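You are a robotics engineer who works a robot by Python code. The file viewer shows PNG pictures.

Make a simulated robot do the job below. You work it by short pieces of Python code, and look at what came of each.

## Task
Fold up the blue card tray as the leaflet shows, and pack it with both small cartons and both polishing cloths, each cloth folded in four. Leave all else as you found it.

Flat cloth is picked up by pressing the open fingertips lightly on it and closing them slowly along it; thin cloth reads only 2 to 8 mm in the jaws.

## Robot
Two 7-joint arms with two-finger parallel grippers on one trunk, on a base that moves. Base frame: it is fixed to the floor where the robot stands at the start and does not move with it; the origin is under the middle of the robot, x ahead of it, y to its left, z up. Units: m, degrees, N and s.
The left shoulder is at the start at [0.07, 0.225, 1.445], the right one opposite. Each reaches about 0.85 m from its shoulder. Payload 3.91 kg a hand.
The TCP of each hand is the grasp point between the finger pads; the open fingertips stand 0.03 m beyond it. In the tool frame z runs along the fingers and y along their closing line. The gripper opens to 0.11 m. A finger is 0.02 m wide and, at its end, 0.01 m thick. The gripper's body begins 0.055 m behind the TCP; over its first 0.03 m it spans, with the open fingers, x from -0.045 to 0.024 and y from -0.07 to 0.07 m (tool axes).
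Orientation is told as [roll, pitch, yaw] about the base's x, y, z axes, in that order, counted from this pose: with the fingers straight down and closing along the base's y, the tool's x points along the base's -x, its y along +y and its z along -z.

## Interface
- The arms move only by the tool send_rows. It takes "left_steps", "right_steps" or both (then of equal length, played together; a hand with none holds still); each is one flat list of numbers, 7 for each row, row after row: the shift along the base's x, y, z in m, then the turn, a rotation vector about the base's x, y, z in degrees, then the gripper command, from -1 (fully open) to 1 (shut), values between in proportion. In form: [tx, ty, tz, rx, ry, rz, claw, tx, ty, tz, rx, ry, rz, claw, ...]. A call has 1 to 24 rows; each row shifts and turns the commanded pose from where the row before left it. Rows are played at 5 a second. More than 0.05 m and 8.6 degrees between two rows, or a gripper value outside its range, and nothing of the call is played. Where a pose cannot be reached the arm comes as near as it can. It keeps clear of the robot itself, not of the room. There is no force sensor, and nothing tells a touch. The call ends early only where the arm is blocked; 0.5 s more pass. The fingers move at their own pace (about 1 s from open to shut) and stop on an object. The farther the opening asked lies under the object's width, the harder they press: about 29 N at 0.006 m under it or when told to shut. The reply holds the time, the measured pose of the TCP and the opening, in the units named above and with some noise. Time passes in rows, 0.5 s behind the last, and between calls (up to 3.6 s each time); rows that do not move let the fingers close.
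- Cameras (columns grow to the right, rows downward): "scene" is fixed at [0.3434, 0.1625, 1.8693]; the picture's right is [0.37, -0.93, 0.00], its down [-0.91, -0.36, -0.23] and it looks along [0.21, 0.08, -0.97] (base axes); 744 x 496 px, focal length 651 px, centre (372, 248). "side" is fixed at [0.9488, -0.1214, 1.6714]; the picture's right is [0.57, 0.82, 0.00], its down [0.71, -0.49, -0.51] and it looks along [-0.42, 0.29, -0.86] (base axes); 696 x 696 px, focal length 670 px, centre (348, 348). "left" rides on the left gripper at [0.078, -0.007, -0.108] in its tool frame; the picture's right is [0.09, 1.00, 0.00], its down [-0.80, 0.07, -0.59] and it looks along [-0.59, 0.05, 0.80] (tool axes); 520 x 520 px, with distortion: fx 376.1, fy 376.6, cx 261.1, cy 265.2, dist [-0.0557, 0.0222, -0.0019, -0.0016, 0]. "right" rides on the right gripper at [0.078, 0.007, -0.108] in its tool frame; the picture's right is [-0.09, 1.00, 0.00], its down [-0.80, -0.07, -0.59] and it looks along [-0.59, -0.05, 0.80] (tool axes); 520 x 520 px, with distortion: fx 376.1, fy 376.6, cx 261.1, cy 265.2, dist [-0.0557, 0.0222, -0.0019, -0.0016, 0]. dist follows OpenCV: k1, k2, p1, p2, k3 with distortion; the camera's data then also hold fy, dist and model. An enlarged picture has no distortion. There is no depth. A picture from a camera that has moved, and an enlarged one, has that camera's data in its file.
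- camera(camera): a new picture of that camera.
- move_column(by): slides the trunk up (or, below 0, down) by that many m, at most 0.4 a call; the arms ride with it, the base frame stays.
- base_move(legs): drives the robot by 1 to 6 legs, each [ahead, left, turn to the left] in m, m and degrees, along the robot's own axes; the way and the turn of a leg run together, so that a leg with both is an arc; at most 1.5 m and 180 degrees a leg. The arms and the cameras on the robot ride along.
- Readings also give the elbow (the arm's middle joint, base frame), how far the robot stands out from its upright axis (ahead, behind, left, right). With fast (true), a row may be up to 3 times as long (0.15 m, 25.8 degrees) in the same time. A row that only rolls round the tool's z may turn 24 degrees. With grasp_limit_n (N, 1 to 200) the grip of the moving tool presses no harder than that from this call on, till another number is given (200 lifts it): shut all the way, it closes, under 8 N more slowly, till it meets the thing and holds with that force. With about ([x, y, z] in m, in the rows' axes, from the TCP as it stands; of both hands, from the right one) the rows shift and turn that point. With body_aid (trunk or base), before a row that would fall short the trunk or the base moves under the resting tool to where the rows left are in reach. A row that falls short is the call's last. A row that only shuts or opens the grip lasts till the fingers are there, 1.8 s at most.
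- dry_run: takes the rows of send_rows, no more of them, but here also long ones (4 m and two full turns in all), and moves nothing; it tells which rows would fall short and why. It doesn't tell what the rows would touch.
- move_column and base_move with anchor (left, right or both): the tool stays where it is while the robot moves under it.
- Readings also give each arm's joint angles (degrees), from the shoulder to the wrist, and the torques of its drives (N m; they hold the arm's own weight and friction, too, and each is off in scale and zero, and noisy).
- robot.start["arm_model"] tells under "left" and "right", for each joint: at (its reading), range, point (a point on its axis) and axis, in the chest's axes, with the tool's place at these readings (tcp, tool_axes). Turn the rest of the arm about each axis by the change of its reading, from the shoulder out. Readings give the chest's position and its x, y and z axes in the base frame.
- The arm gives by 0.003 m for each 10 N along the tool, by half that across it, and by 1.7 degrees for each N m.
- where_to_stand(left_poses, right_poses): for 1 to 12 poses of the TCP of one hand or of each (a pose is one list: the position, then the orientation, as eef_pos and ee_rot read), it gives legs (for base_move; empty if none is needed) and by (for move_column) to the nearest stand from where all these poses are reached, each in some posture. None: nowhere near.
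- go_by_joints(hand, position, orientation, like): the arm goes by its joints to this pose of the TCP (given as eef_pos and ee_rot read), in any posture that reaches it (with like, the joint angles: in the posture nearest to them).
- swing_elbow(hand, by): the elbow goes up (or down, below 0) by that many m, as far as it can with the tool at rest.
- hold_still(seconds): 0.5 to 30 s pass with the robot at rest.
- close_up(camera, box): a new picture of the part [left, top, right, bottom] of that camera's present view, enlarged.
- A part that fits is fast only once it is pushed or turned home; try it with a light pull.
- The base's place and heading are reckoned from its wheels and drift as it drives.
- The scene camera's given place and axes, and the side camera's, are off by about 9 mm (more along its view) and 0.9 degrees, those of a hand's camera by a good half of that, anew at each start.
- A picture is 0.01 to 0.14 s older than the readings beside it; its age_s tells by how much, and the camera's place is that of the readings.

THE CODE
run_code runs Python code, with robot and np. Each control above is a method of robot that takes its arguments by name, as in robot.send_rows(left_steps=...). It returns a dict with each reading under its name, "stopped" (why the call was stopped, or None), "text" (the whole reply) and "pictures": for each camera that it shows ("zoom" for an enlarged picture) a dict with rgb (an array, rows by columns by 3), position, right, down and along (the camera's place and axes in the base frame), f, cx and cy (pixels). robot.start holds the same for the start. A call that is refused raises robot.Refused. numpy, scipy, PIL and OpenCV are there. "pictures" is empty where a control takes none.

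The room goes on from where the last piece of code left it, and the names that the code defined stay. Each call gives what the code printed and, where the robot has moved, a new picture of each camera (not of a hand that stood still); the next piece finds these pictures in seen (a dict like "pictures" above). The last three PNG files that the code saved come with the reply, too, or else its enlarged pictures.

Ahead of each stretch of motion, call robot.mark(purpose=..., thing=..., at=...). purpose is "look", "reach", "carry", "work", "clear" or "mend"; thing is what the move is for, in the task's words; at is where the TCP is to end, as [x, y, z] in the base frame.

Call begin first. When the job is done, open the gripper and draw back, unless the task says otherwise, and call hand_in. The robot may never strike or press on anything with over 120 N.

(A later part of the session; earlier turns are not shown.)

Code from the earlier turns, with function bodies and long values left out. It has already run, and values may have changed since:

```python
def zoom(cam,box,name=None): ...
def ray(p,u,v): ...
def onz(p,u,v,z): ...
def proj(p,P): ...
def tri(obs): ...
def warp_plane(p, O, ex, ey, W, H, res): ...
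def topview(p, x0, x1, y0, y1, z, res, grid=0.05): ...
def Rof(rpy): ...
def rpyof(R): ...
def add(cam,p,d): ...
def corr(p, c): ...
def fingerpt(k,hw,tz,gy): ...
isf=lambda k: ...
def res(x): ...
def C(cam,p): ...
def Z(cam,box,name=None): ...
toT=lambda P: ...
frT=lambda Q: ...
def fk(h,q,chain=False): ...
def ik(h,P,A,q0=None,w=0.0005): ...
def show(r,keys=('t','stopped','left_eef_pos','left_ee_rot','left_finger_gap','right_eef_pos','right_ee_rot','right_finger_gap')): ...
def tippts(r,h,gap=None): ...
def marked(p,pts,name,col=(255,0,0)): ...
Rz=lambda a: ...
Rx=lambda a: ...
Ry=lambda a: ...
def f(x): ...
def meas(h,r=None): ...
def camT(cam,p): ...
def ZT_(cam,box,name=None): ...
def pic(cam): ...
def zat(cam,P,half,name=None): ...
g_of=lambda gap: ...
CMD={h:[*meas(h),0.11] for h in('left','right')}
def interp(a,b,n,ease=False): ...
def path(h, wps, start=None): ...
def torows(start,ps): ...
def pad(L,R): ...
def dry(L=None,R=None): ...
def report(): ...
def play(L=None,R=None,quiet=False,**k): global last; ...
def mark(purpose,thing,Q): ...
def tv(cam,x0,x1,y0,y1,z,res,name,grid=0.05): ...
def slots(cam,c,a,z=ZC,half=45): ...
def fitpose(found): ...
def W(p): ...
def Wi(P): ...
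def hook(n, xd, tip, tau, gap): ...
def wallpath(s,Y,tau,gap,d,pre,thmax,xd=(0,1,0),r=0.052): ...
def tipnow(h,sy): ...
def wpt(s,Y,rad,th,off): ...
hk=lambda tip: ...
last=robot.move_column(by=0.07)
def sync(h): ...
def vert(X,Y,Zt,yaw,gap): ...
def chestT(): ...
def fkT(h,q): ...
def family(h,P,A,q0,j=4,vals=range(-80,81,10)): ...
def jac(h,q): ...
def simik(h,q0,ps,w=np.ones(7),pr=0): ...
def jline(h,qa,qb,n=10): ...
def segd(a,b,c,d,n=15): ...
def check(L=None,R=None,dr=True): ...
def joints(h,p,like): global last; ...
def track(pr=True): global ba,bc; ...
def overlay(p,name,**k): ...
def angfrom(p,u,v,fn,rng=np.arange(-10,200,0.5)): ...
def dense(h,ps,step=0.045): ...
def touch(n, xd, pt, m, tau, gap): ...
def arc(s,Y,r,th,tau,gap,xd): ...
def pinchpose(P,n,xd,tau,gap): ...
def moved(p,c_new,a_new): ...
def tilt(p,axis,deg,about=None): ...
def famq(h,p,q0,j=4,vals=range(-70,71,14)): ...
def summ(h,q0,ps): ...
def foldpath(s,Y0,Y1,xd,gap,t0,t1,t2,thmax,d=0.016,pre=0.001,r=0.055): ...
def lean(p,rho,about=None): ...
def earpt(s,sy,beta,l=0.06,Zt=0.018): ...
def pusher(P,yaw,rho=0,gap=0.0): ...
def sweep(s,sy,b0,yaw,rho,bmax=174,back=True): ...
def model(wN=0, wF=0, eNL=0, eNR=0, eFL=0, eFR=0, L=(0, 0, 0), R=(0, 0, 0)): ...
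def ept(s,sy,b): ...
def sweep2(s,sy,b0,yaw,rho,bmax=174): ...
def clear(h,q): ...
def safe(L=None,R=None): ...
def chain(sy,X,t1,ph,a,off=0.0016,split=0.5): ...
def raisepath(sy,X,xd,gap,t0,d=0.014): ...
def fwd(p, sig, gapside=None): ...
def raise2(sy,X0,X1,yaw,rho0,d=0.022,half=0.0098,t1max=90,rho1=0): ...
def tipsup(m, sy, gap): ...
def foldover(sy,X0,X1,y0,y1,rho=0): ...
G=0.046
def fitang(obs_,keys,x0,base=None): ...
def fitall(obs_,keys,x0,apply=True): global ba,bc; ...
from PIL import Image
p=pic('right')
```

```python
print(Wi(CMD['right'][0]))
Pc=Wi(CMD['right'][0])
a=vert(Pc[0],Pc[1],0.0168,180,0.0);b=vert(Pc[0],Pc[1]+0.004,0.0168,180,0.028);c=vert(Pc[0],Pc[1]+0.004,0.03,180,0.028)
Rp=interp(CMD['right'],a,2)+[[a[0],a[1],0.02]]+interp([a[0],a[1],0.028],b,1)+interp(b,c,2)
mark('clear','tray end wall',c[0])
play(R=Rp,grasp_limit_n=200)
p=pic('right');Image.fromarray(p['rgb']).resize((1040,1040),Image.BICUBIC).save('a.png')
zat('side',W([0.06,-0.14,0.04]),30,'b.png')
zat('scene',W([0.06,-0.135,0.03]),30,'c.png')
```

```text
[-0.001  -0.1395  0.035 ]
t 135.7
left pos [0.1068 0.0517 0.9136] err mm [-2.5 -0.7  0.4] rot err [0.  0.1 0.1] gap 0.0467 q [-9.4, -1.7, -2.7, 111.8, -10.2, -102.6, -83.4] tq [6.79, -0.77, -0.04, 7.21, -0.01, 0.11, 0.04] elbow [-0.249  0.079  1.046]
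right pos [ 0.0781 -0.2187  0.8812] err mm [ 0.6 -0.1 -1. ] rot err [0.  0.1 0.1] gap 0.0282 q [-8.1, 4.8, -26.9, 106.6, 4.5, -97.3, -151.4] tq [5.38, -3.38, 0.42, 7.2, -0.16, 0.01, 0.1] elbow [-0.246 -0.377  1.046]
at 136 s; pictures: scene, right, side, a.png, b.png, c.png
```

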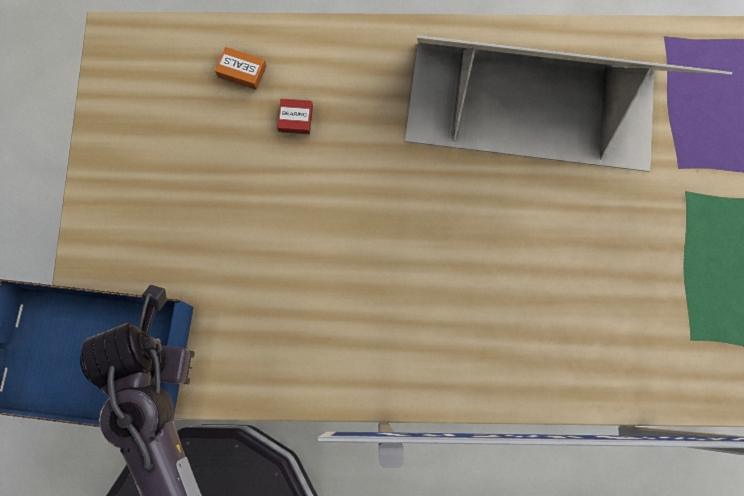

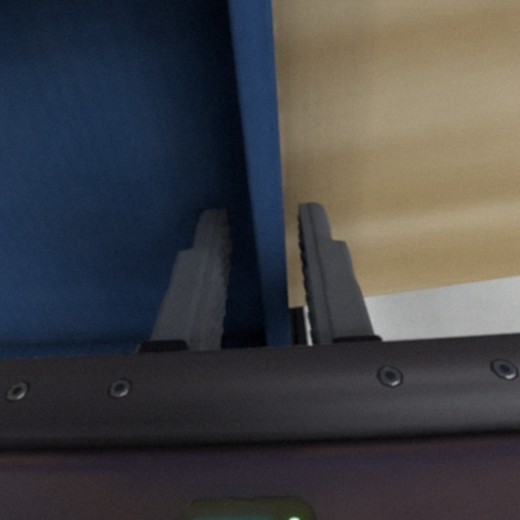

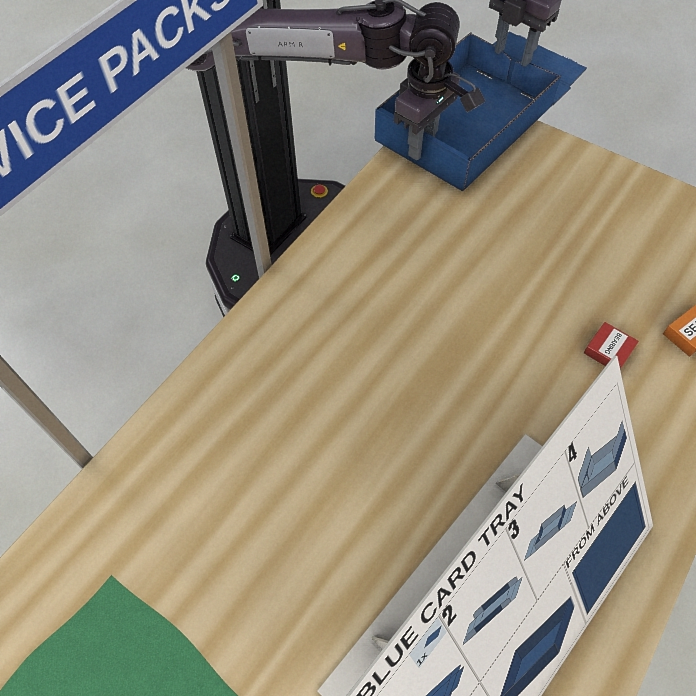

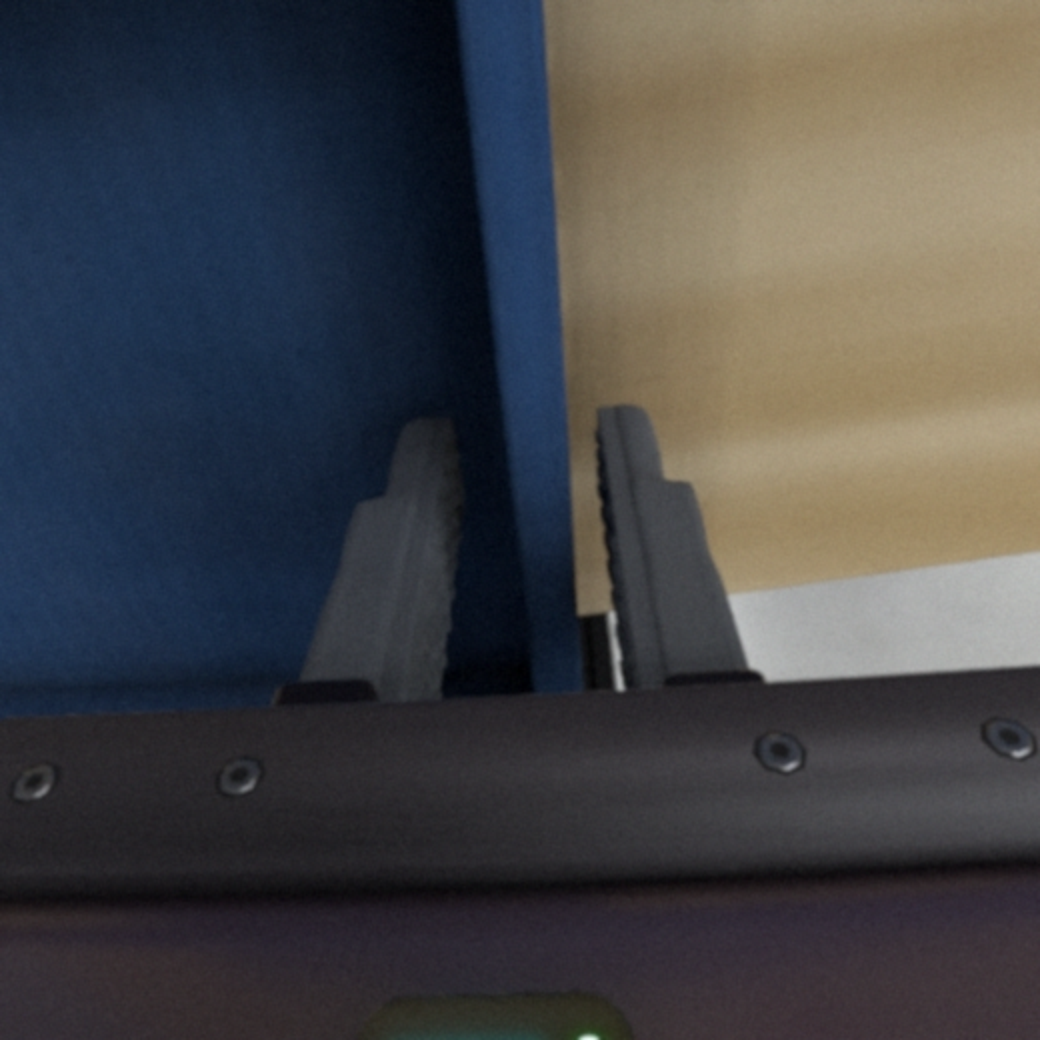

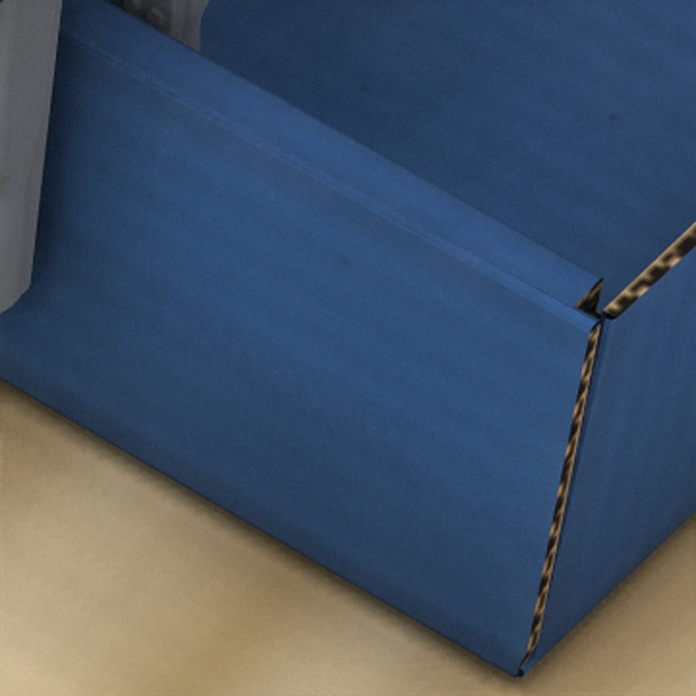

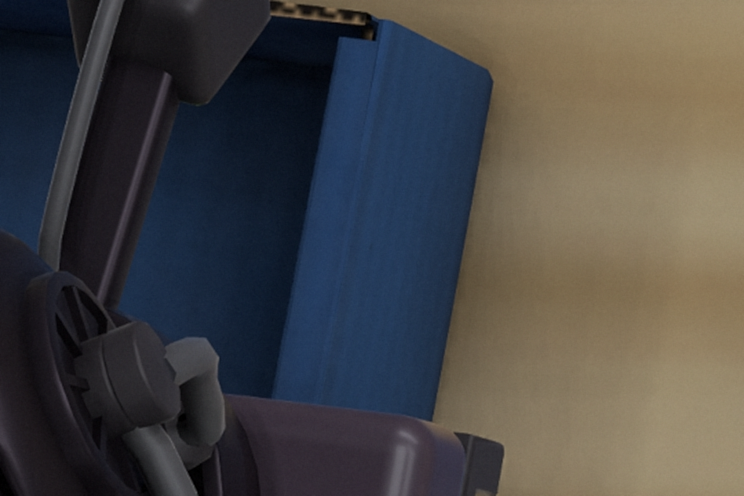

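```python
track()
a=vert(-0.001,-0.136,0.078,180,0.028);b=vert(0.0,-0.1365,0.080,180,0.0);c=vert(0.0,-0.137,0.072,180,0.0)
Rp=interp(CMD['right'],a,2)+interp([a[0],a[1],0.0],b,2)+interp(b,c,2)
mark('work','tray end wall: press top down',vert(0,-0.137,0.068,180,0)[0])
safe(R=Rp);play(R=Rp)
for z in (0.067,0.063,0.057):
    play(R=interp(CMD['right'],vert(0,-0.137,z,180,0.0),2),quiet=True)
    P,A=meas('right');print(z,Wi(P)-[0,0,0.03],last['right_joint torques'])
zat('side',W([0.06,-0.14,0.04]),30,'b.png')
zat('scene',W([0.06,-0.135,0.03]),30,'c.png')
```

```text
tray [ 0.0956 -0.084 ] -5.2 res 0.4 n 2 moved [ 2.7 -0.1] 0.91
right n 6 clear 0.174 table 0.165 end q [  -6.    4.  -27.  111.    4. -104. -152.] elbow [-0.24 -0.37  1.05] margin [ 59.  27. 120.  32.  80.   9.  20.] maxstep 4.0 cam []
t 137.2
left pos [0.1069 0.0516 0.9138] err mm [-2.4 -0.9  0.6] rot err [0.1 0.1 0.1] gap 0.0467 q [-9.4, -1.7, -2.7, 111.8, -10.2, -102.6, -83.4] tq [6.58, -0.81, -0.1, 6.8, 0.0, -0.01, 0.0] elbow [-0.249  0.079  1.046]
right pos [ 0.0839 -0.2207  0.9235] err mm [ 0.7 -0.3 -0.7] rot err [0.  0.1 0. ] gap 0.0 q [-6.4, 3.9, -26.0, 111.7, 2.9, -104.2, -151.8] tq [5.05, -2.62, 0.33, 7.44, -0.21, 0.0, 0.12] elbow [-0.238 -0.373  1.045]
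0.067 [ 0.0005 -0.1371  0.0693] [3.63, -2.59, 0.55, 4.36, -0.26, 0.24, 0.07]
0.063 [ 0.0006 -0.1366  0.0689] [2.21, -1.47, 0.92, 2.1, -0.22, 0.38, 0.08]
0.057 [ 0.0005 -0.1362  0.0682] [-0.93, -0.21, 0.77, -2.15, -0.21, 1.02, 0.16]
at 139 s; pictures: scene, right, side, b.png, c.png
```

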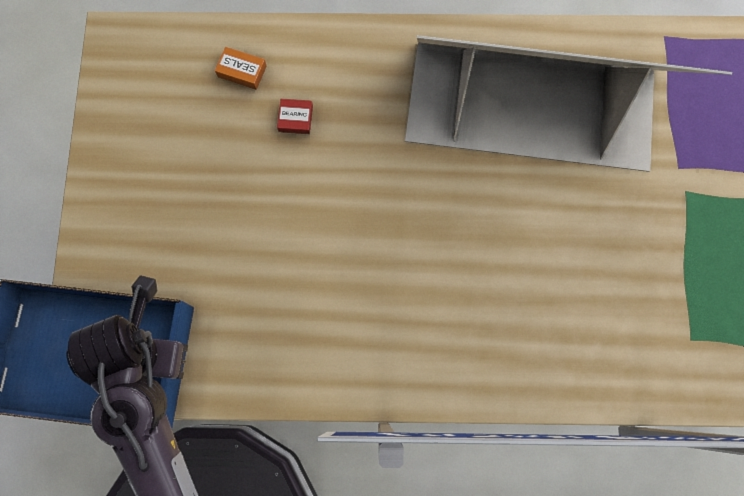

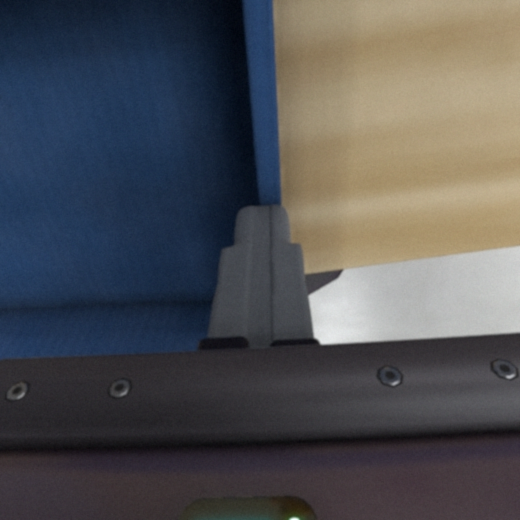

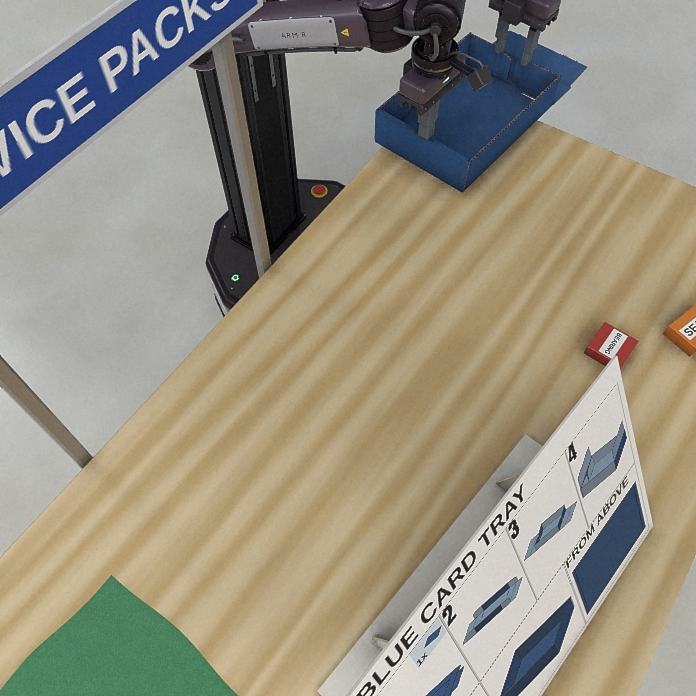

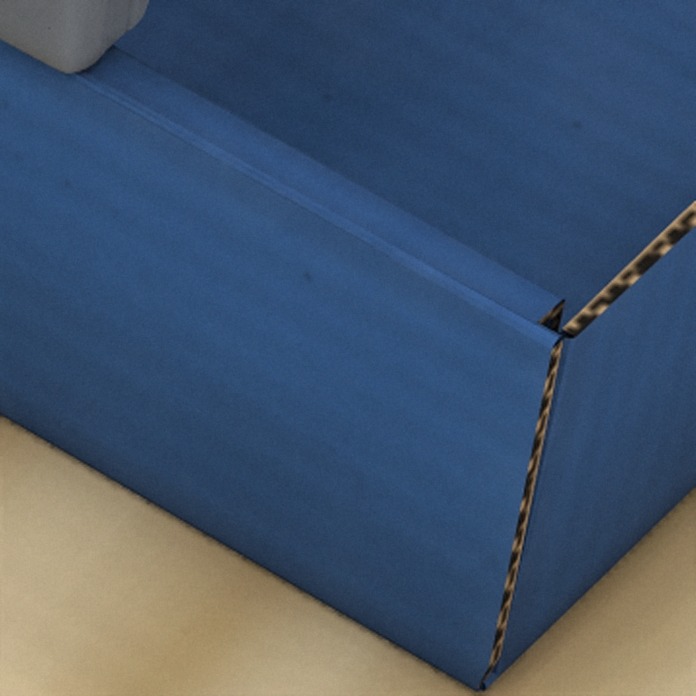

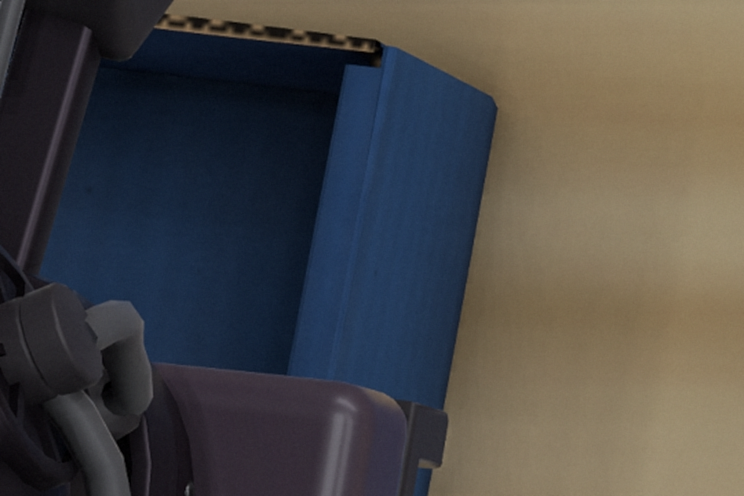

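```python
zR=zat('side',W([0.09,-0.14,0.06]),14,'a.png')
# refit tray pose with more than the two L slots: look at overlay
p=zat('side',W([0,0,0.03]),120);overlay(p,'b.png')
p=zat('scene',W([0,0,0.03]),110);overlay(p,'c.png')
for X in (-0.02,0.0):
    a=vert(0,-0.137,0.076,180,0.0);b=vert(X/2,-0.10,0.078,140,0.04);c=vert(X,-0.06,0.03,92,0.06);d=vert(X,-0.06,0.004,90,0.06);e=vert(X,-0.06,-0.012,90,0.06)
    Rp=dense('right',[a,b,c,d])+interp(d,e,3)
    print(X,len(Rp),summ('right',last['right_joint angles'],Rp))
```

```text
-0.02 16 q0 [  -6    4  -26  111    3 -103 -152] end [  0   0 -44  90  37 -91 -78] J2 0..6 J6 -106..-91 J5 3..38 margin 9 clear 0.17 step 7
0.0 16 q0 [  -6    4  -26  111    3 -103 -152] end [  2  -2 -42  87  37 -91 -80] J2 -2..5 J6 -106..-91 J5 3..38 margin 9 clear 0.17 step 7
at 139 s; pictures: a.png, b.png, c.png
```

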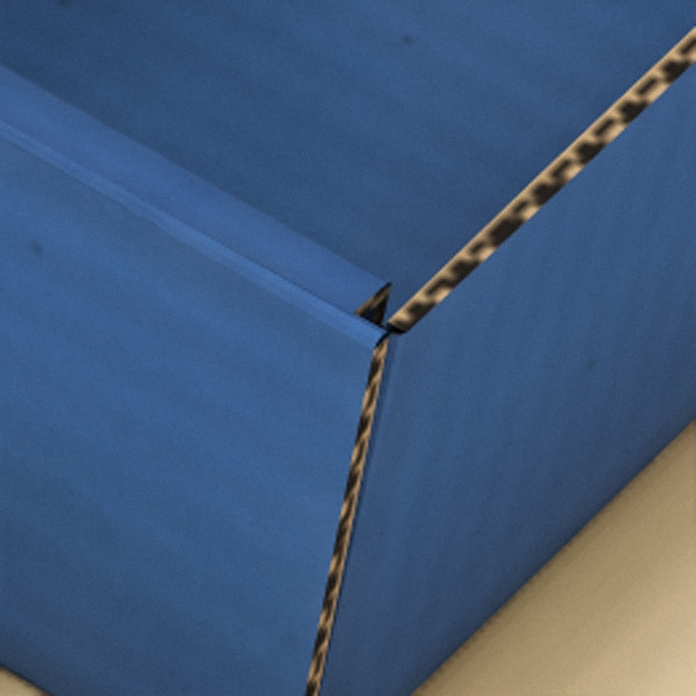

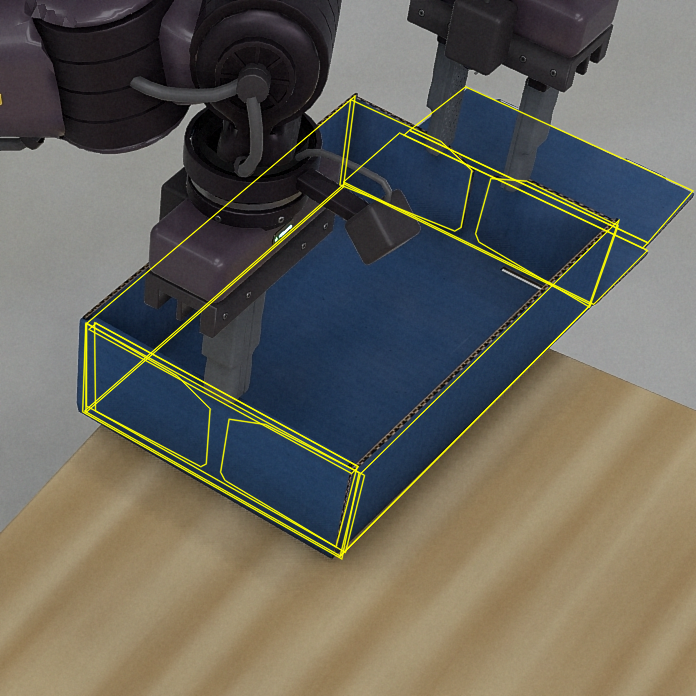

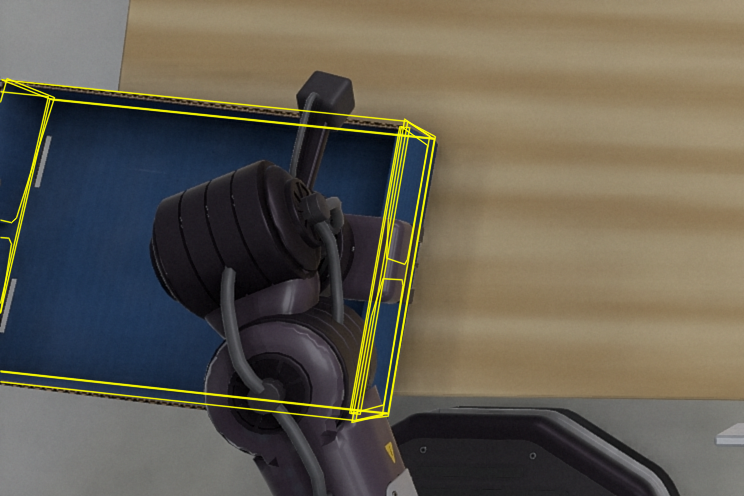

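```python
bc=np.array([0.0935,-0.0839,0]);ba=-5.9
X=-0.02
a=vert(0.002,-0.137,0.076,180,0.0);b=vert(X/2,-0.10,0.078,140,0.04);c=vert(X,-0.06,0.03,92,0.06);d=vert(X,-0.06,0.004,90,0.06);e=vert(X,-0.06,-0.012,90,0.06)
Rp=dense('right',[a,b,c,d])+interp(d,e,3)
mark('reach','tray floor: hold it down',vert(X,-0.06,0,90,0.06)[0])
safe(R=Rp);play(R=Rp)
zA=zat('side',W([0.09,-0.14,0.04]),26,'a.png')
zB=zat('side',W([0.0,0.19,0.02]),70,'b.png')
zC=zat('scene',W([0.0,-0.14,0.03]),70,'c.png')
```

```text
right n 16 clear 0.167 table 0.149 end q [  0.   1. -45.  91.  37. -91. -77.] elbow [-0.21 -0.35  1.05] margin [60. 24. 98. 33. 46.  9. 21.] maxstep 8.0 cam []
t 142.7
left pos [0.1058 0.051  0.9142] err mm [-3.5 -1.5  1. ] rot err [ 0.1 -0.1  0.1] gap 0.0465 q [-9.1, -1.7, -2.7, 111.3, -10.2, -102.4, -83.4] tq [6.18, -0.19, -0.1, 6.5, 0.04, -0.24, 0.04] elbow [-0.247  0.079  1.047]
right pos [ 0.0679 -0.141   0.8527] err mm [ 0.5  0.5 12.5] rot err [ 0.2 -0.  -0.1] gap 0.0594 q [0.1, 2.0, -45.1, 93.9, 32.8, -93.0, -71.9] tq [-0.8, -1.41, 0.08, -2.94, -0.52, 1.4, 0.08] elbow [-0.207 -0.358  1.046]
at 143 s; pictures: scene, right, side, a.png, b.png, c.png
```

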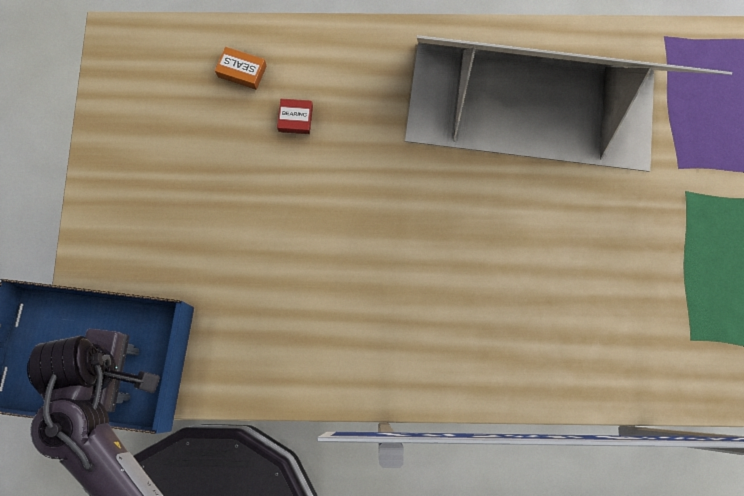

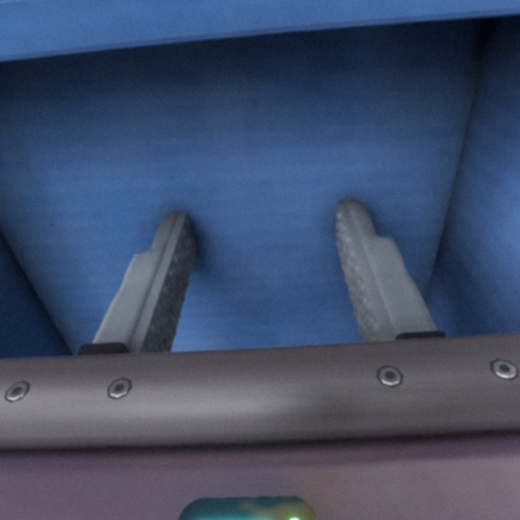

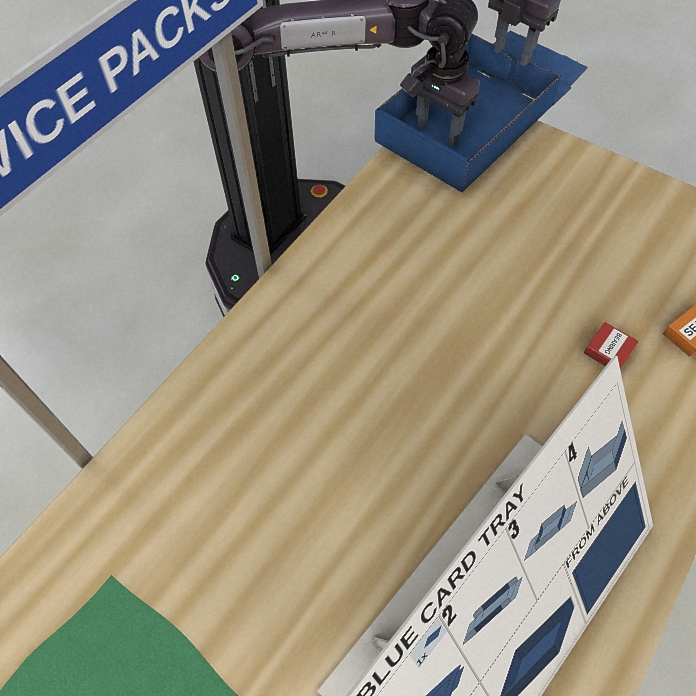

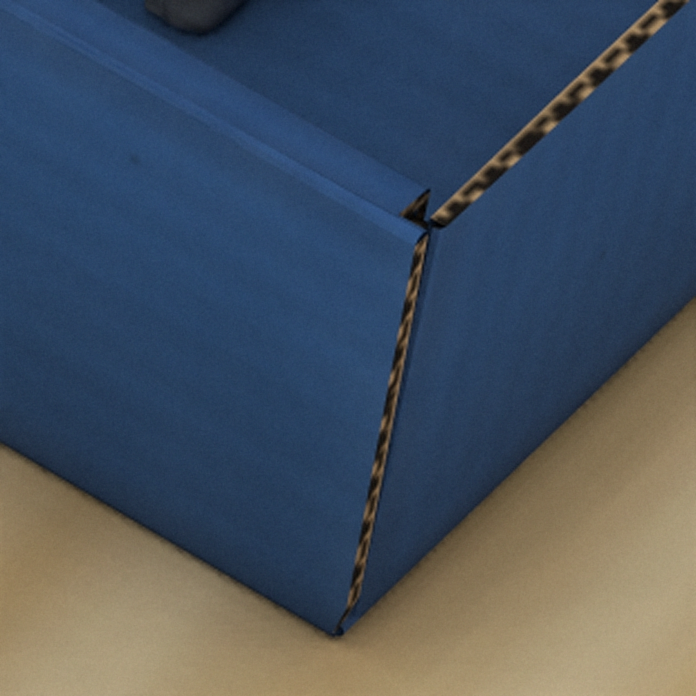

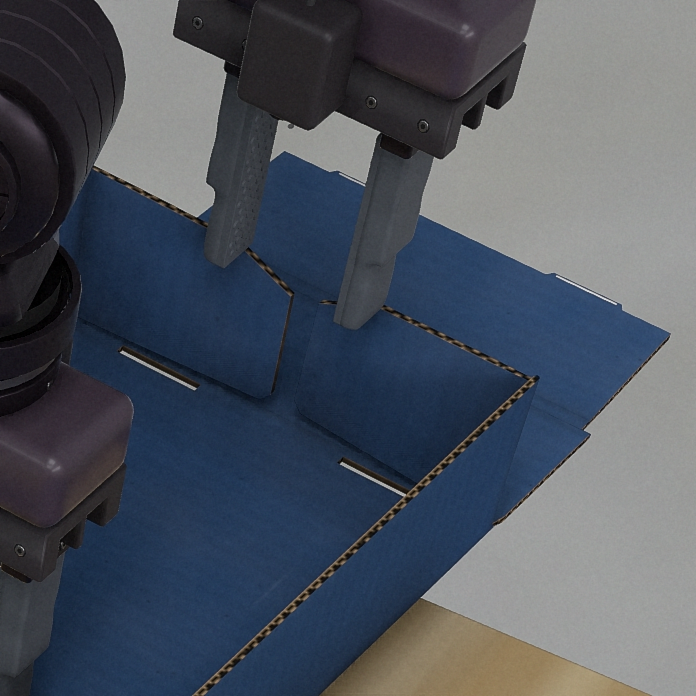

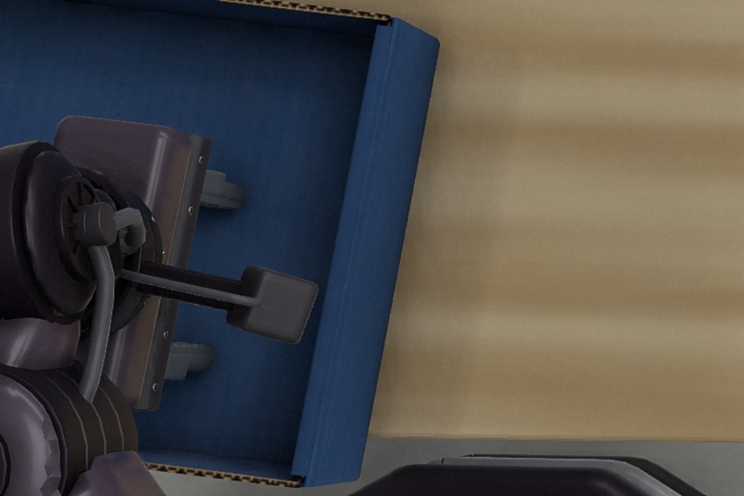

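```python
fs=slots('side',bc,ba)+slots('scene',bc,ba);print([(m[:2],Wi(q)[:2].round(4)) for m,q in fs])
scp=pic('scene')
o_=[(zA,(0.098,-0.1451,0.0666),0,426,234),(zA,(0.098,-0.1445,-0.0026),0,338,635),(zC,(0.098,-0.1435,0.068),0,394,19),(zC,(-0.098,-0.1435,0.068),0,304,487),(zC,(0.098,-0.1451,-0.0016),0,439,41),(zC,(-0.098,-0.1451,-0.0016),0,360,478),
 (zB,'L2',1,668,333),(zB,'L2',2,285,153),(zB,'L0',1,588,431)]
for m,q in fs:
    u,v=proj(scp,q)[0];o_+=[(scp,tuple(m),0,u,v)]*2
fitall(o_,['L0','Lp'],[0,0])
print(bc,ba)
overlay(zB,'b.png');overlay(zC,'c.png')
print(Wi(meas('left')[0]),Wi(CMD['left'][0]))
```

```text
[(array([-0.0515,  0.137 ]), array([-0.0504,  0.1376])), (array([0.0515, 0.137 ]), array([0.0522, 0.1379]))]
shift [ 0.1  1.5 -0.2] {'L0': -0.2, 'Lp': -1.3} [-1.  1.  1.  1.  0. -1.  0. -0.  1.  0.  0.  1.  1.  1. -0. -0.  1.  0. -1.  0. -1.  0. -0.  0. -0.  0.]
[ 0.0936 -0.0824  0.    ] -6.1471939297675355
[-0.0022  0.1339  0.092 ] [0.0011 0.1358 0.091 ]
at 143 s; pictures: b.png, c.png
```

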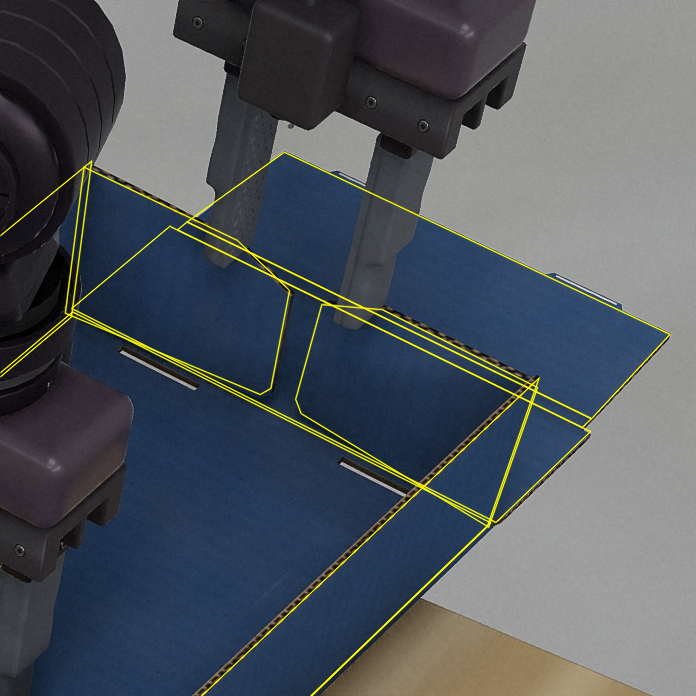

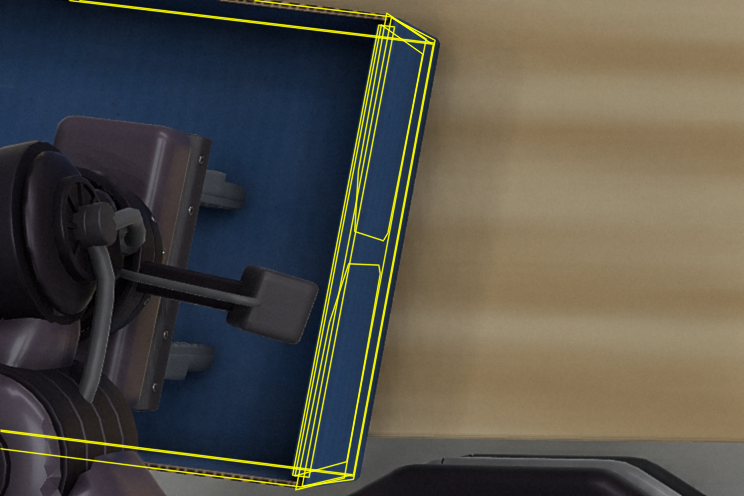

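```python
for X0,X1,X2,y1 in ((0.0,0.0,0.0,-180),(0.01,0.0,0.002,-180),(0.0,0.0,0.002,0)):
    rp=raise2(1,X0,X1,-90,0,d=0.019)
    pre=[rp[0][0]+Rz(ba)@[0,0.005,0],rp[0][1],0.0]
    app=dense('left',[vert(0.001,0.14,0.078,-90,0.047),vert(X0,0.21,0.07,-90,0.02),vert(X0,0.29,0.03,-90,0.0),[pre[0]+[0,0,0.022],pre[1],0.0],pre])
    fo=foldover(1,X1,X2,-90,y1)
    dn=[vert(X2,0.125,z,y1,G) for z in(0.09,0.07,0.05,0.03,0.016)]+[vert(X2,0.14,0.016,y1,0)]
    q=last['left_joint angles']
    for nm,ps in(('app',app),('raise',rp),('fold',fo),('dn',dn)):
        print(nm,len(ps),summ('left',q,ps));q=simik('left',q,ps)[-1]
    print()
for p in rp+fo: print((Wi(p[0])-[0,0,.03]).round(4))
```

```text
app 7 q0 [  -9   -2   -3  111  -10 -102  -83] end [  -1    0   23   90  -13  -89 -106] J2 -4..-0 J6 -105..-89 J5 -13..-10 margin 10 clear 0.49 step 6
raise 17 q0 [  -1    0   23   90  -13  -89 -106] end [  -6   -4   -1  115  -11 -109  -85] J2 -5..-0 J6 -110..-89 J5 -13..-11 margin 5 clear 0.48 step 3
fold 12 q0 [  -6   -4   -1  115  -11 -109  -85] end [  -6  -13    7  110  -41 -108 -154] J2 -13..-4 J6 -109..-108 J5 -41..-14 margin 6 clear 0.47 step 6
dn 6 q0 [  -6  -13    7  110  -41 -108 -154] end [  -6   -5    7  101  -42  -96 -151] J2 -14..-5 J6 -110..-96 J5 -42..-41 margin 5 clear 0.47 step 4

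app 7 q0 [  -9   -2   -3  111  -10 -102  -83] end [   0    0   22   88  -13  -89 -105] J2 -4..0 J6 -105..-89 J5 -13..-10 margin 10 clear 0.49 step 6
raise 17 q0 [   0    0   22   88  -13  -89 -105] end [  -6   -4   -1  115  -11 -109  -85] J2 -4..0 J6 -110..-89 J5 -13..-11 margin 5 clear 0.48 step 3
fold 12 q0 [  -6   -4   -1  115  -11 -109  -85] end [  -5  -12    7  110  -41 -108 -154] J2 -12..-4 J6 -109..-108 J5 -41..-14 margin 6 clear 0.47 step 6
dn 6 q0 [  -5  -12    7  110  -41 -108 -154] end [  -6   -5    7  101  -42  -96 -151] J2 -14..-5 J6 -110..-96 J5 -42..-41 margin 5 clear 0.47 step 4

app 7 q0 [  -9   -2   -3  111  -10 -102  -83] end [  -1    0   23   90  -13  -89 -106] J2 -4..-0 J6 -105..-89 J5 -13..-10 margin 10 clear 0.49 step 6
raise 17 q0 [  -1    0   23   90  -13  -89 -106] end [  -6   -4   -1  115  -11 -109  -85] J2 -5..-0 J6 -110..-89 J5 -13..-11 margin 5 clear 0.48 step 3
fold 12 q0 [  -6   -4   -1  115  -11 -109  -85] end [  -5    7  -16  112   20 -106   -9] J2 -3..7 J6 -109..-106 J5 -9..20 margin 6 clear 0.47 step 7
dn 6 q0 [  -5    7  -16  112   20 -106   -9] end [ -8   3 -10 103  20 -95 -15] J2 3..7 J6 -108..-95 J5 20..21 margin 7 clear 0.47 step 3

[-0.      0.2935 -0.0222]
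[ 0.      0.2931 -0.0185]
[-0.      0.2922 -0.0125]
[ 0.      0.2908 -0.0029]
[-0.      0.2882  0.0089]
[-0.      0.2837  0.0226]
[-0.      0.2768  0.0378]
[0.     0.2681 0.052 ]
[-0.      0.2577  0.0649]
[0.     0.2461 0.0766]
[0.     0.2336 0.0872]
[0.     0.2137 0.0967]
[-0.      0.1938  0.1027]
[-0.      0.1739  0.1052]
[0.     0.1578 0.1043]
[0.     0.1449 0.104 ]
[0.     0.1376 0.1032]
[0.0002 0.1363 0.0995]
[0.0005 0.1352 0.0987]
[0.0007 0.1338 0.0976]
[0.0009 0.1322 0.0963]
[0.0012 0.1292 0.0964]
[0.0014 0.1274 0.0946]
[0.0016 0.1256 0.0926]
[0.0019 0.1238 0.0903]
[0.002  0.1203 0.0888]
[0.002  0.1188 0.086 ]
[0.002  0.1175 0.0829]
[0.002  0.1165 0.0797]
at 143 s; pictures: none, as the robot has not moved
```

```python
X0,X1,X2,y1=0.0,0.0,0.002,-180
rp=raise2(1,X0,X1,-90,0,d=0.019);fo=foldover(1,X1,X2,-90,y1)
pre=[rp[0][0]+Rz(ba)@[0,0.005,0],rp[0][1],0.0]
dn=[vert(X2,0.125,z,y1,G) for z in(0.09,0.07,0.05,0.03,0.016)]+[vert(X2,0.14,0.016,y1,0)]
hi_=vert(X0,0.30,0.07,-90,0)
for q0 in famq('left',hi_,[-1,0,23,95,-13,-100,-100],j=1,vals=range(-4,25,4)):
    q=q0;print('START',q0.round(0),'elbow',fkT('left',q0)[2][3].round(2))
    for nm,ps in(('app',interp(hi_,pre,3)),('raise',rp),('fold',fo),('dn',dn)):
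        print('  ',nm,summ('left',q,ps));q=simik('left',q,ps)[-1]
```

```text
START [   2.   -4.   27.  103.  -18. -104. -105.] elbow [-0.2   0.07  1.05]
   app q0 [   2   -4   27  103  -18 -104 -105] end [  -1    0   24   90  -17  -89 -102] J2 -3..-0 J6 -99..-89 J5 -18..-17 margin 16 clear 0.54 step 5
   raise q0 [  -1    0   24   90  -17  -89 -102] end [  -6   -5    1  115  -16 -110  -82] J2 -6..-0 J6 -110..-89 J5 -18..-16 margin 5 clear 0.48 step 3
   fold q0 [  -6   -5    1  115  -16 -110  -82] end [  -5  -14    9  110  -46 -108 -151] J2 -14..-6 J6 -109..-108 J5 -46..-18 margin 6 clear 0.47 step 6
   dn q0 [  -5  -14    9  110  -46 -108 -151] end [  -5   -6    8  100  -47  -97 -148] J2 -15..-5 J6 -110..-97 J5 -47..-46 margin 5 clear 0.47 step 4
START [  -0.   -0.   20.  104.    1. -104. -117.] elbow [-0.21  0.09  1.05]
   app q0 [   0    0   20  104    1 -104 -117] end [  -1   -1   20   90    1  -89 -117] J2 -1..-0 J6 -99..-89 J5 1..1 margin 16 clear 0.54 step 5
   raise q0 [  -1   -1   20   90    1  -89 -117] end [  -6    2   -7  115    4 -109  -93] J2 -1..2 J6 -110..-89 J5 1..4 margin 5 clear 0.48 step 3
   fold q0 [  -6    2   -7  115    4 -109  -93] end [  -7   -7    1  111  -27 -106 -162] J2 -7..1 J6 -109..-106 J5 -27..2 margin 6 clear 0.47 step 6
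   dn q0 [  -7   -7    1  111  -27 -106 -162] end [  -8   -3    3  102  -27  -95 -162] J2 -8..-3 J6 -108..-95 J5 -27..-27 margin 7 clear 0.47 step 3
START [  -1.    4.   14.  103.   18. -104. -127.] elbow [-0.21  0.11  1.05]
   app q0 [  -1    4   14  103   18 -104 -127] end [  -1   -1   17   90   17  -89 -130] J2 -1..2 J6 -99..-89 J5 17..18 margin 16 clear 0.54 step 5
   raise q0 [  -1   -1   17   90   17  -89 -130] end [  -5    8  -14  115   22 -110 -102] J2 -1..8 J6 -110..-89 J5 17..22 margin 5 clear 0.48 step 3
   fold q0 [  -5    8  -14  115   22 -110 -102] end [  -7   -2   -5  112   -9 -105 -172] J2 -2..7 J6 -109..-105 J5 -9..19 margin 0 clear 0.47 step 6
   dn q0 [  -7   -2   -5  112   -9 -105 -172] end [  -9   -1   -2  103  -10  -95 -174] J2 -2..-0 J6 -107..-95 J5 -10..-9 margin -2 clear 0.47 step 3
START [  -1.    8.    9.  102.   33. -105. -137.] elbow [-0.21  0.13  1.05]
   app q0 [  -1    8    9  102   33 -105 -137] end [   0   -1   15   88   32  -89 -142] J2 -1..5 J6 -100..-89 J5 32..33 margin 15 clear 0.54 step 6
   raise q0 [   0   -1   15   88   32  -89 -142] end [  -2   14  -20  114   37 -111 -110] J2 -1..14 J6 -112..-89 J5 32..37 margin 3 clear 0.48 step 4
   fold q0 [  -2   14  -20  114   37 -111 -110] end [  -7    3  -11  112    7 -105 -181] J2 3..13 J6 -110..-105 J5 7..35 margin -9 clear 0.47 step 6
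   dn q0 [  -7    3  -11  112    7 -105 -181] end [  -8    1   -6  103    6  -95 -185] J2 1..3 J6 -107..-95 J5 6..7 margin -13 clear 0.47 step 3
START [  -0.   12.    4.  101.   47. -107. -145.] elbow [-0.2   0.15  1.05]
   app q0 [   0   12    4  101   47 -107 -145] end [   2   -1   13   87   45  -88 -154] J2 -1..8 J6 -101..-88 J5 45..47 margin 14 clear 0.54 step 6
   raise q0 [   2   -1   13   87   45  -88 -154] end [   2   19  -26  113   49 -113 -116] J2 -1..19 J6 -114..-88 J5 45..50 margin 1 clear 0.48 step 4
   fold q0 [   2   19  -26  113   49 -113 -116] end [  -5    7  -17  112   21 -106 -189] J2 7..17 J6 -112..-106 J5 21..48 margin -17 clear 0.47 step 7
   dn q0 [  -5    7  -17  112   21 -106 -189] end [  -8    3  -11  103   21  -95 -196] J2 3..8 J6 -108..-95 J5 21..22 margin -24 clear 0.47 step 3
START [   1.   16.   -1.   99.   59. -109. -153.] elbow [-0.2   0.17  1.06]
   app q0 [   1   16   -1   99   59 -109 -153] end [   4   -1   13   84   56  -88 -164] J2 -1..11 J6 -103..-88 J5 56..59 margin 8 clear 0.54 step 8
   raise q0 [   4   -1   13   84   56  -88 -164] end [   5   23  -32  111   60 -116 -121] J2 -1..23 J6 -116..-88 J5 57..63 margin -1 clear 0.48 step 5
   fold q0 [   5   23  -32  111   60 -116 -121] end [  -3   11  -22  111   34 -107 -196] J2 11..21 J6 -115..-107 J5 34..58 margin -24 clear 0.47 step 7
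   dn q0 [  -3   11  -22  111   34 -107 -196] end [  -6    5  -14  102   34  -96 -205] J2 5..12 J6 -109..-96 J5 34..34 margin -33 clear 0.47 step 4
START [   3.   20.   -6.   97.   69. -112. -159.] elbow [-0.19  0.19  1.07]
   app q0 [   3   20   -6   97   69 -112 -159] end [   7   -2   13   82   67  -86 -175] J2 -2..14 J6 -105..-86 J5 67..71 margin -3 clear 0.53 step 10
   raise q0 [   7   -2   13   82   67  -86 -175] end [   8   26  -36  110   68 -118 -124] J2 -2..27 J6 -119..-87 J5 67..74 margin -4 clear 0.48 step 5
   fold q0 [   8   26  -36  110   68 -118 -124] end [   0   14  -26  110   45 -108 -202] J2 14..25 J6 -117..-108 J5 45..66 margin -30 clear 0.47 step 7
   dn q0 [   0   14  -26  110   45 -108 -202] end [  -4    6  -17  100   45  -96 -213] J2 6..15 J6 -110..-96 J5 45..46 margin -41 clear 0.47 step 4
at 143 s; pictures: none, as the robot has not moved
```

```python
hi_=vert(X0,0.30,0.06,-90,0)
qh=famq('left',hi_,[-1,2,17,104,8,-104,-121],j=4,vals=[9])[0];print(qh.round(0))
up=[vert(0.001,0.138,0.074,-90,0.047),vert(0.001,0.145,0.084,-90,0.0)]
qu=simik('left',last['left_joint angles'],up)[-1]
jline('left',qu,qh,5)
q=qh
for nm,ps in(('app',interp(hi_,pre,3)),('raise',rp),('fold',fo),('dn',dn)):
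    print('  ',nm,summ('left',q,ps));q=simik('left',q,ps)[-1]
mark('reach','tray: left end flap',pre[0])
play(L=up,quiet=True)
joints('left',hi_,qh)
Lp=interp(hi_,pre,4,ease=True);safe(L=Lp);play(L=Lp)
zB=zat('side',W([0.0,0.27,0.0]),45,'a.png');overlay(zB,'a.png')
p=pic('left');Image.fromarray(p['rgb']).resize((1040,1040),Image.BICUBIC).save('b.png')
zA=zat('side',W([0.0,0.0,0.03]),110,'c.png')
```

```text
[  -1.    2.   18.  103.    9. -102. -122.]
0.0 tcp [0.11  0.062 0.936] dir [ 0. -0. -1.] elbow [-0.241  0.071  1.047] wrist [0.11  0.062 1.126]
0.2 tcp [0.117 0.092 0.929] dir [-0.01  0.   -1.  ] elbow [-0.234  0.077  1.046] wrist [0.118 0.091 1.119]
0.4 tcp [0.122 0.122 0.924] dir [-0.01  0.   -1.  ] elbow [-0.228  0.083  1.046] wrist [0.124 0.122 1.114]
0.6 tcp [0.125 0.153 0.919] dir [-0.01  0.   -1.  ] elbow [-0.222  0.089  1.046] wrist [0.127 0.153 1.109]
0.8 tcp [0.126 0.185 0.915] dir [-0.01  0.   -1.  ] elbow [-0.217  0.095  1.046] wrist [0.127 0.184 1.105]
1.0 tcp [0.126 0.216 0.912] dir [ 0. -0. -1.] elbow [-0.211  0.101  1.047] wrist [0.126 0.216 1.102]
   app q0 [  -1    2   18  103    9 -102 -122] end [  -1   -1   19   90    9  -89 -123] J2 -1..1 J6 -98..-89 J5 9..9 margin 17 clear 0.54 step 5
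   raise q0 [  -1   -1   19   90    9  -89 -123] end [  -6    5  -10  115   13 -109  -97] J2 -1..5 J6 -110..-89 J5 9..13 margin 5 clear 0.48 step 3
   fold q0 [  -6    5  -10  115   13 -109  -97] end [  -7   -5   -2  112  -18 -106 -167] J2 -5..4 J6 -109..-106 J5 -18..10 margin 5 clear 0.47 step 6
   dn q0 [  -7   -5   -2  112  -18 -106 -167] end [  -8   -2    1  103  -19  -95 -168] J2 -5..-1 J6 -107..-95 J5 -19..-18 margin 3 clear 0.47 step 3
stopped: None t 145.9
left pos [0.1264 0.2161 0.9123] err mm [0.7 0.3 0.1] rot err [ 0.1 -0.1  0.2] gap 0.0 q [-1.7, 0.8, 18.5, 103.6, 5.6, -102.2, -119.5] tq [7.91, 3.76, 0.08, 7.75, -0.03, 0.1, 0.06] elbow [-0.209  0.099  1.045]
right pos [ 0.068  -0.1408  0.8527] err mm [ 0.5  0.7 12.5] rot err [ 0.   0.  -0.2] gap 0.0595 q [0.2, 2.1, -45.2, 94.0, 32.9, -93.2, -71.8] tq [-0.97, -1.67, -0.11, -1.91, -0.47, 1.47, 0.05] elbow [-0.206 -0.358  1.045]
left n 4 clear 0.544 table 0.140 end q [  -1.   -1.   19.   90.    5.  -89. -120.] elbow [-0.21  0.09  1.05] margin [ 64.  22. 128.  43.  79.  15.  52.] maxstep 4.0 cam []
t 147.2
left pos [0.126  0.2148 0.83  ] err mm [ 0.4  0.4 -0. ] rot err [ 0.2 -0.1  0.2] gap 0.0 q [-2.2, -0.7, 19.3, 91.5, 4.1, -89.0, -119.0] tq [7.68, 2.7, -0.01, 8.0, 0.1, 0.01, 0.03] elbow [-0.212  0.092  1.045]
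right pos [ 0.0681 -0.1409  0.8527] err mm [ 0.6  0.7 12.5] rot err [ 0.   0.  -0.2] gap 0.0595 q [0.2, 2.1, -45.2, 94.0, 32.9, -93.2, -71.8] tq [-0.78, -1.96, 0.02, -2.29, -0.5, 1.48, 0.04] elbow [-0.206 -0.358  1.045]
at 147 s; pictures: scene, left, side, a.png, b.png, c.png
```

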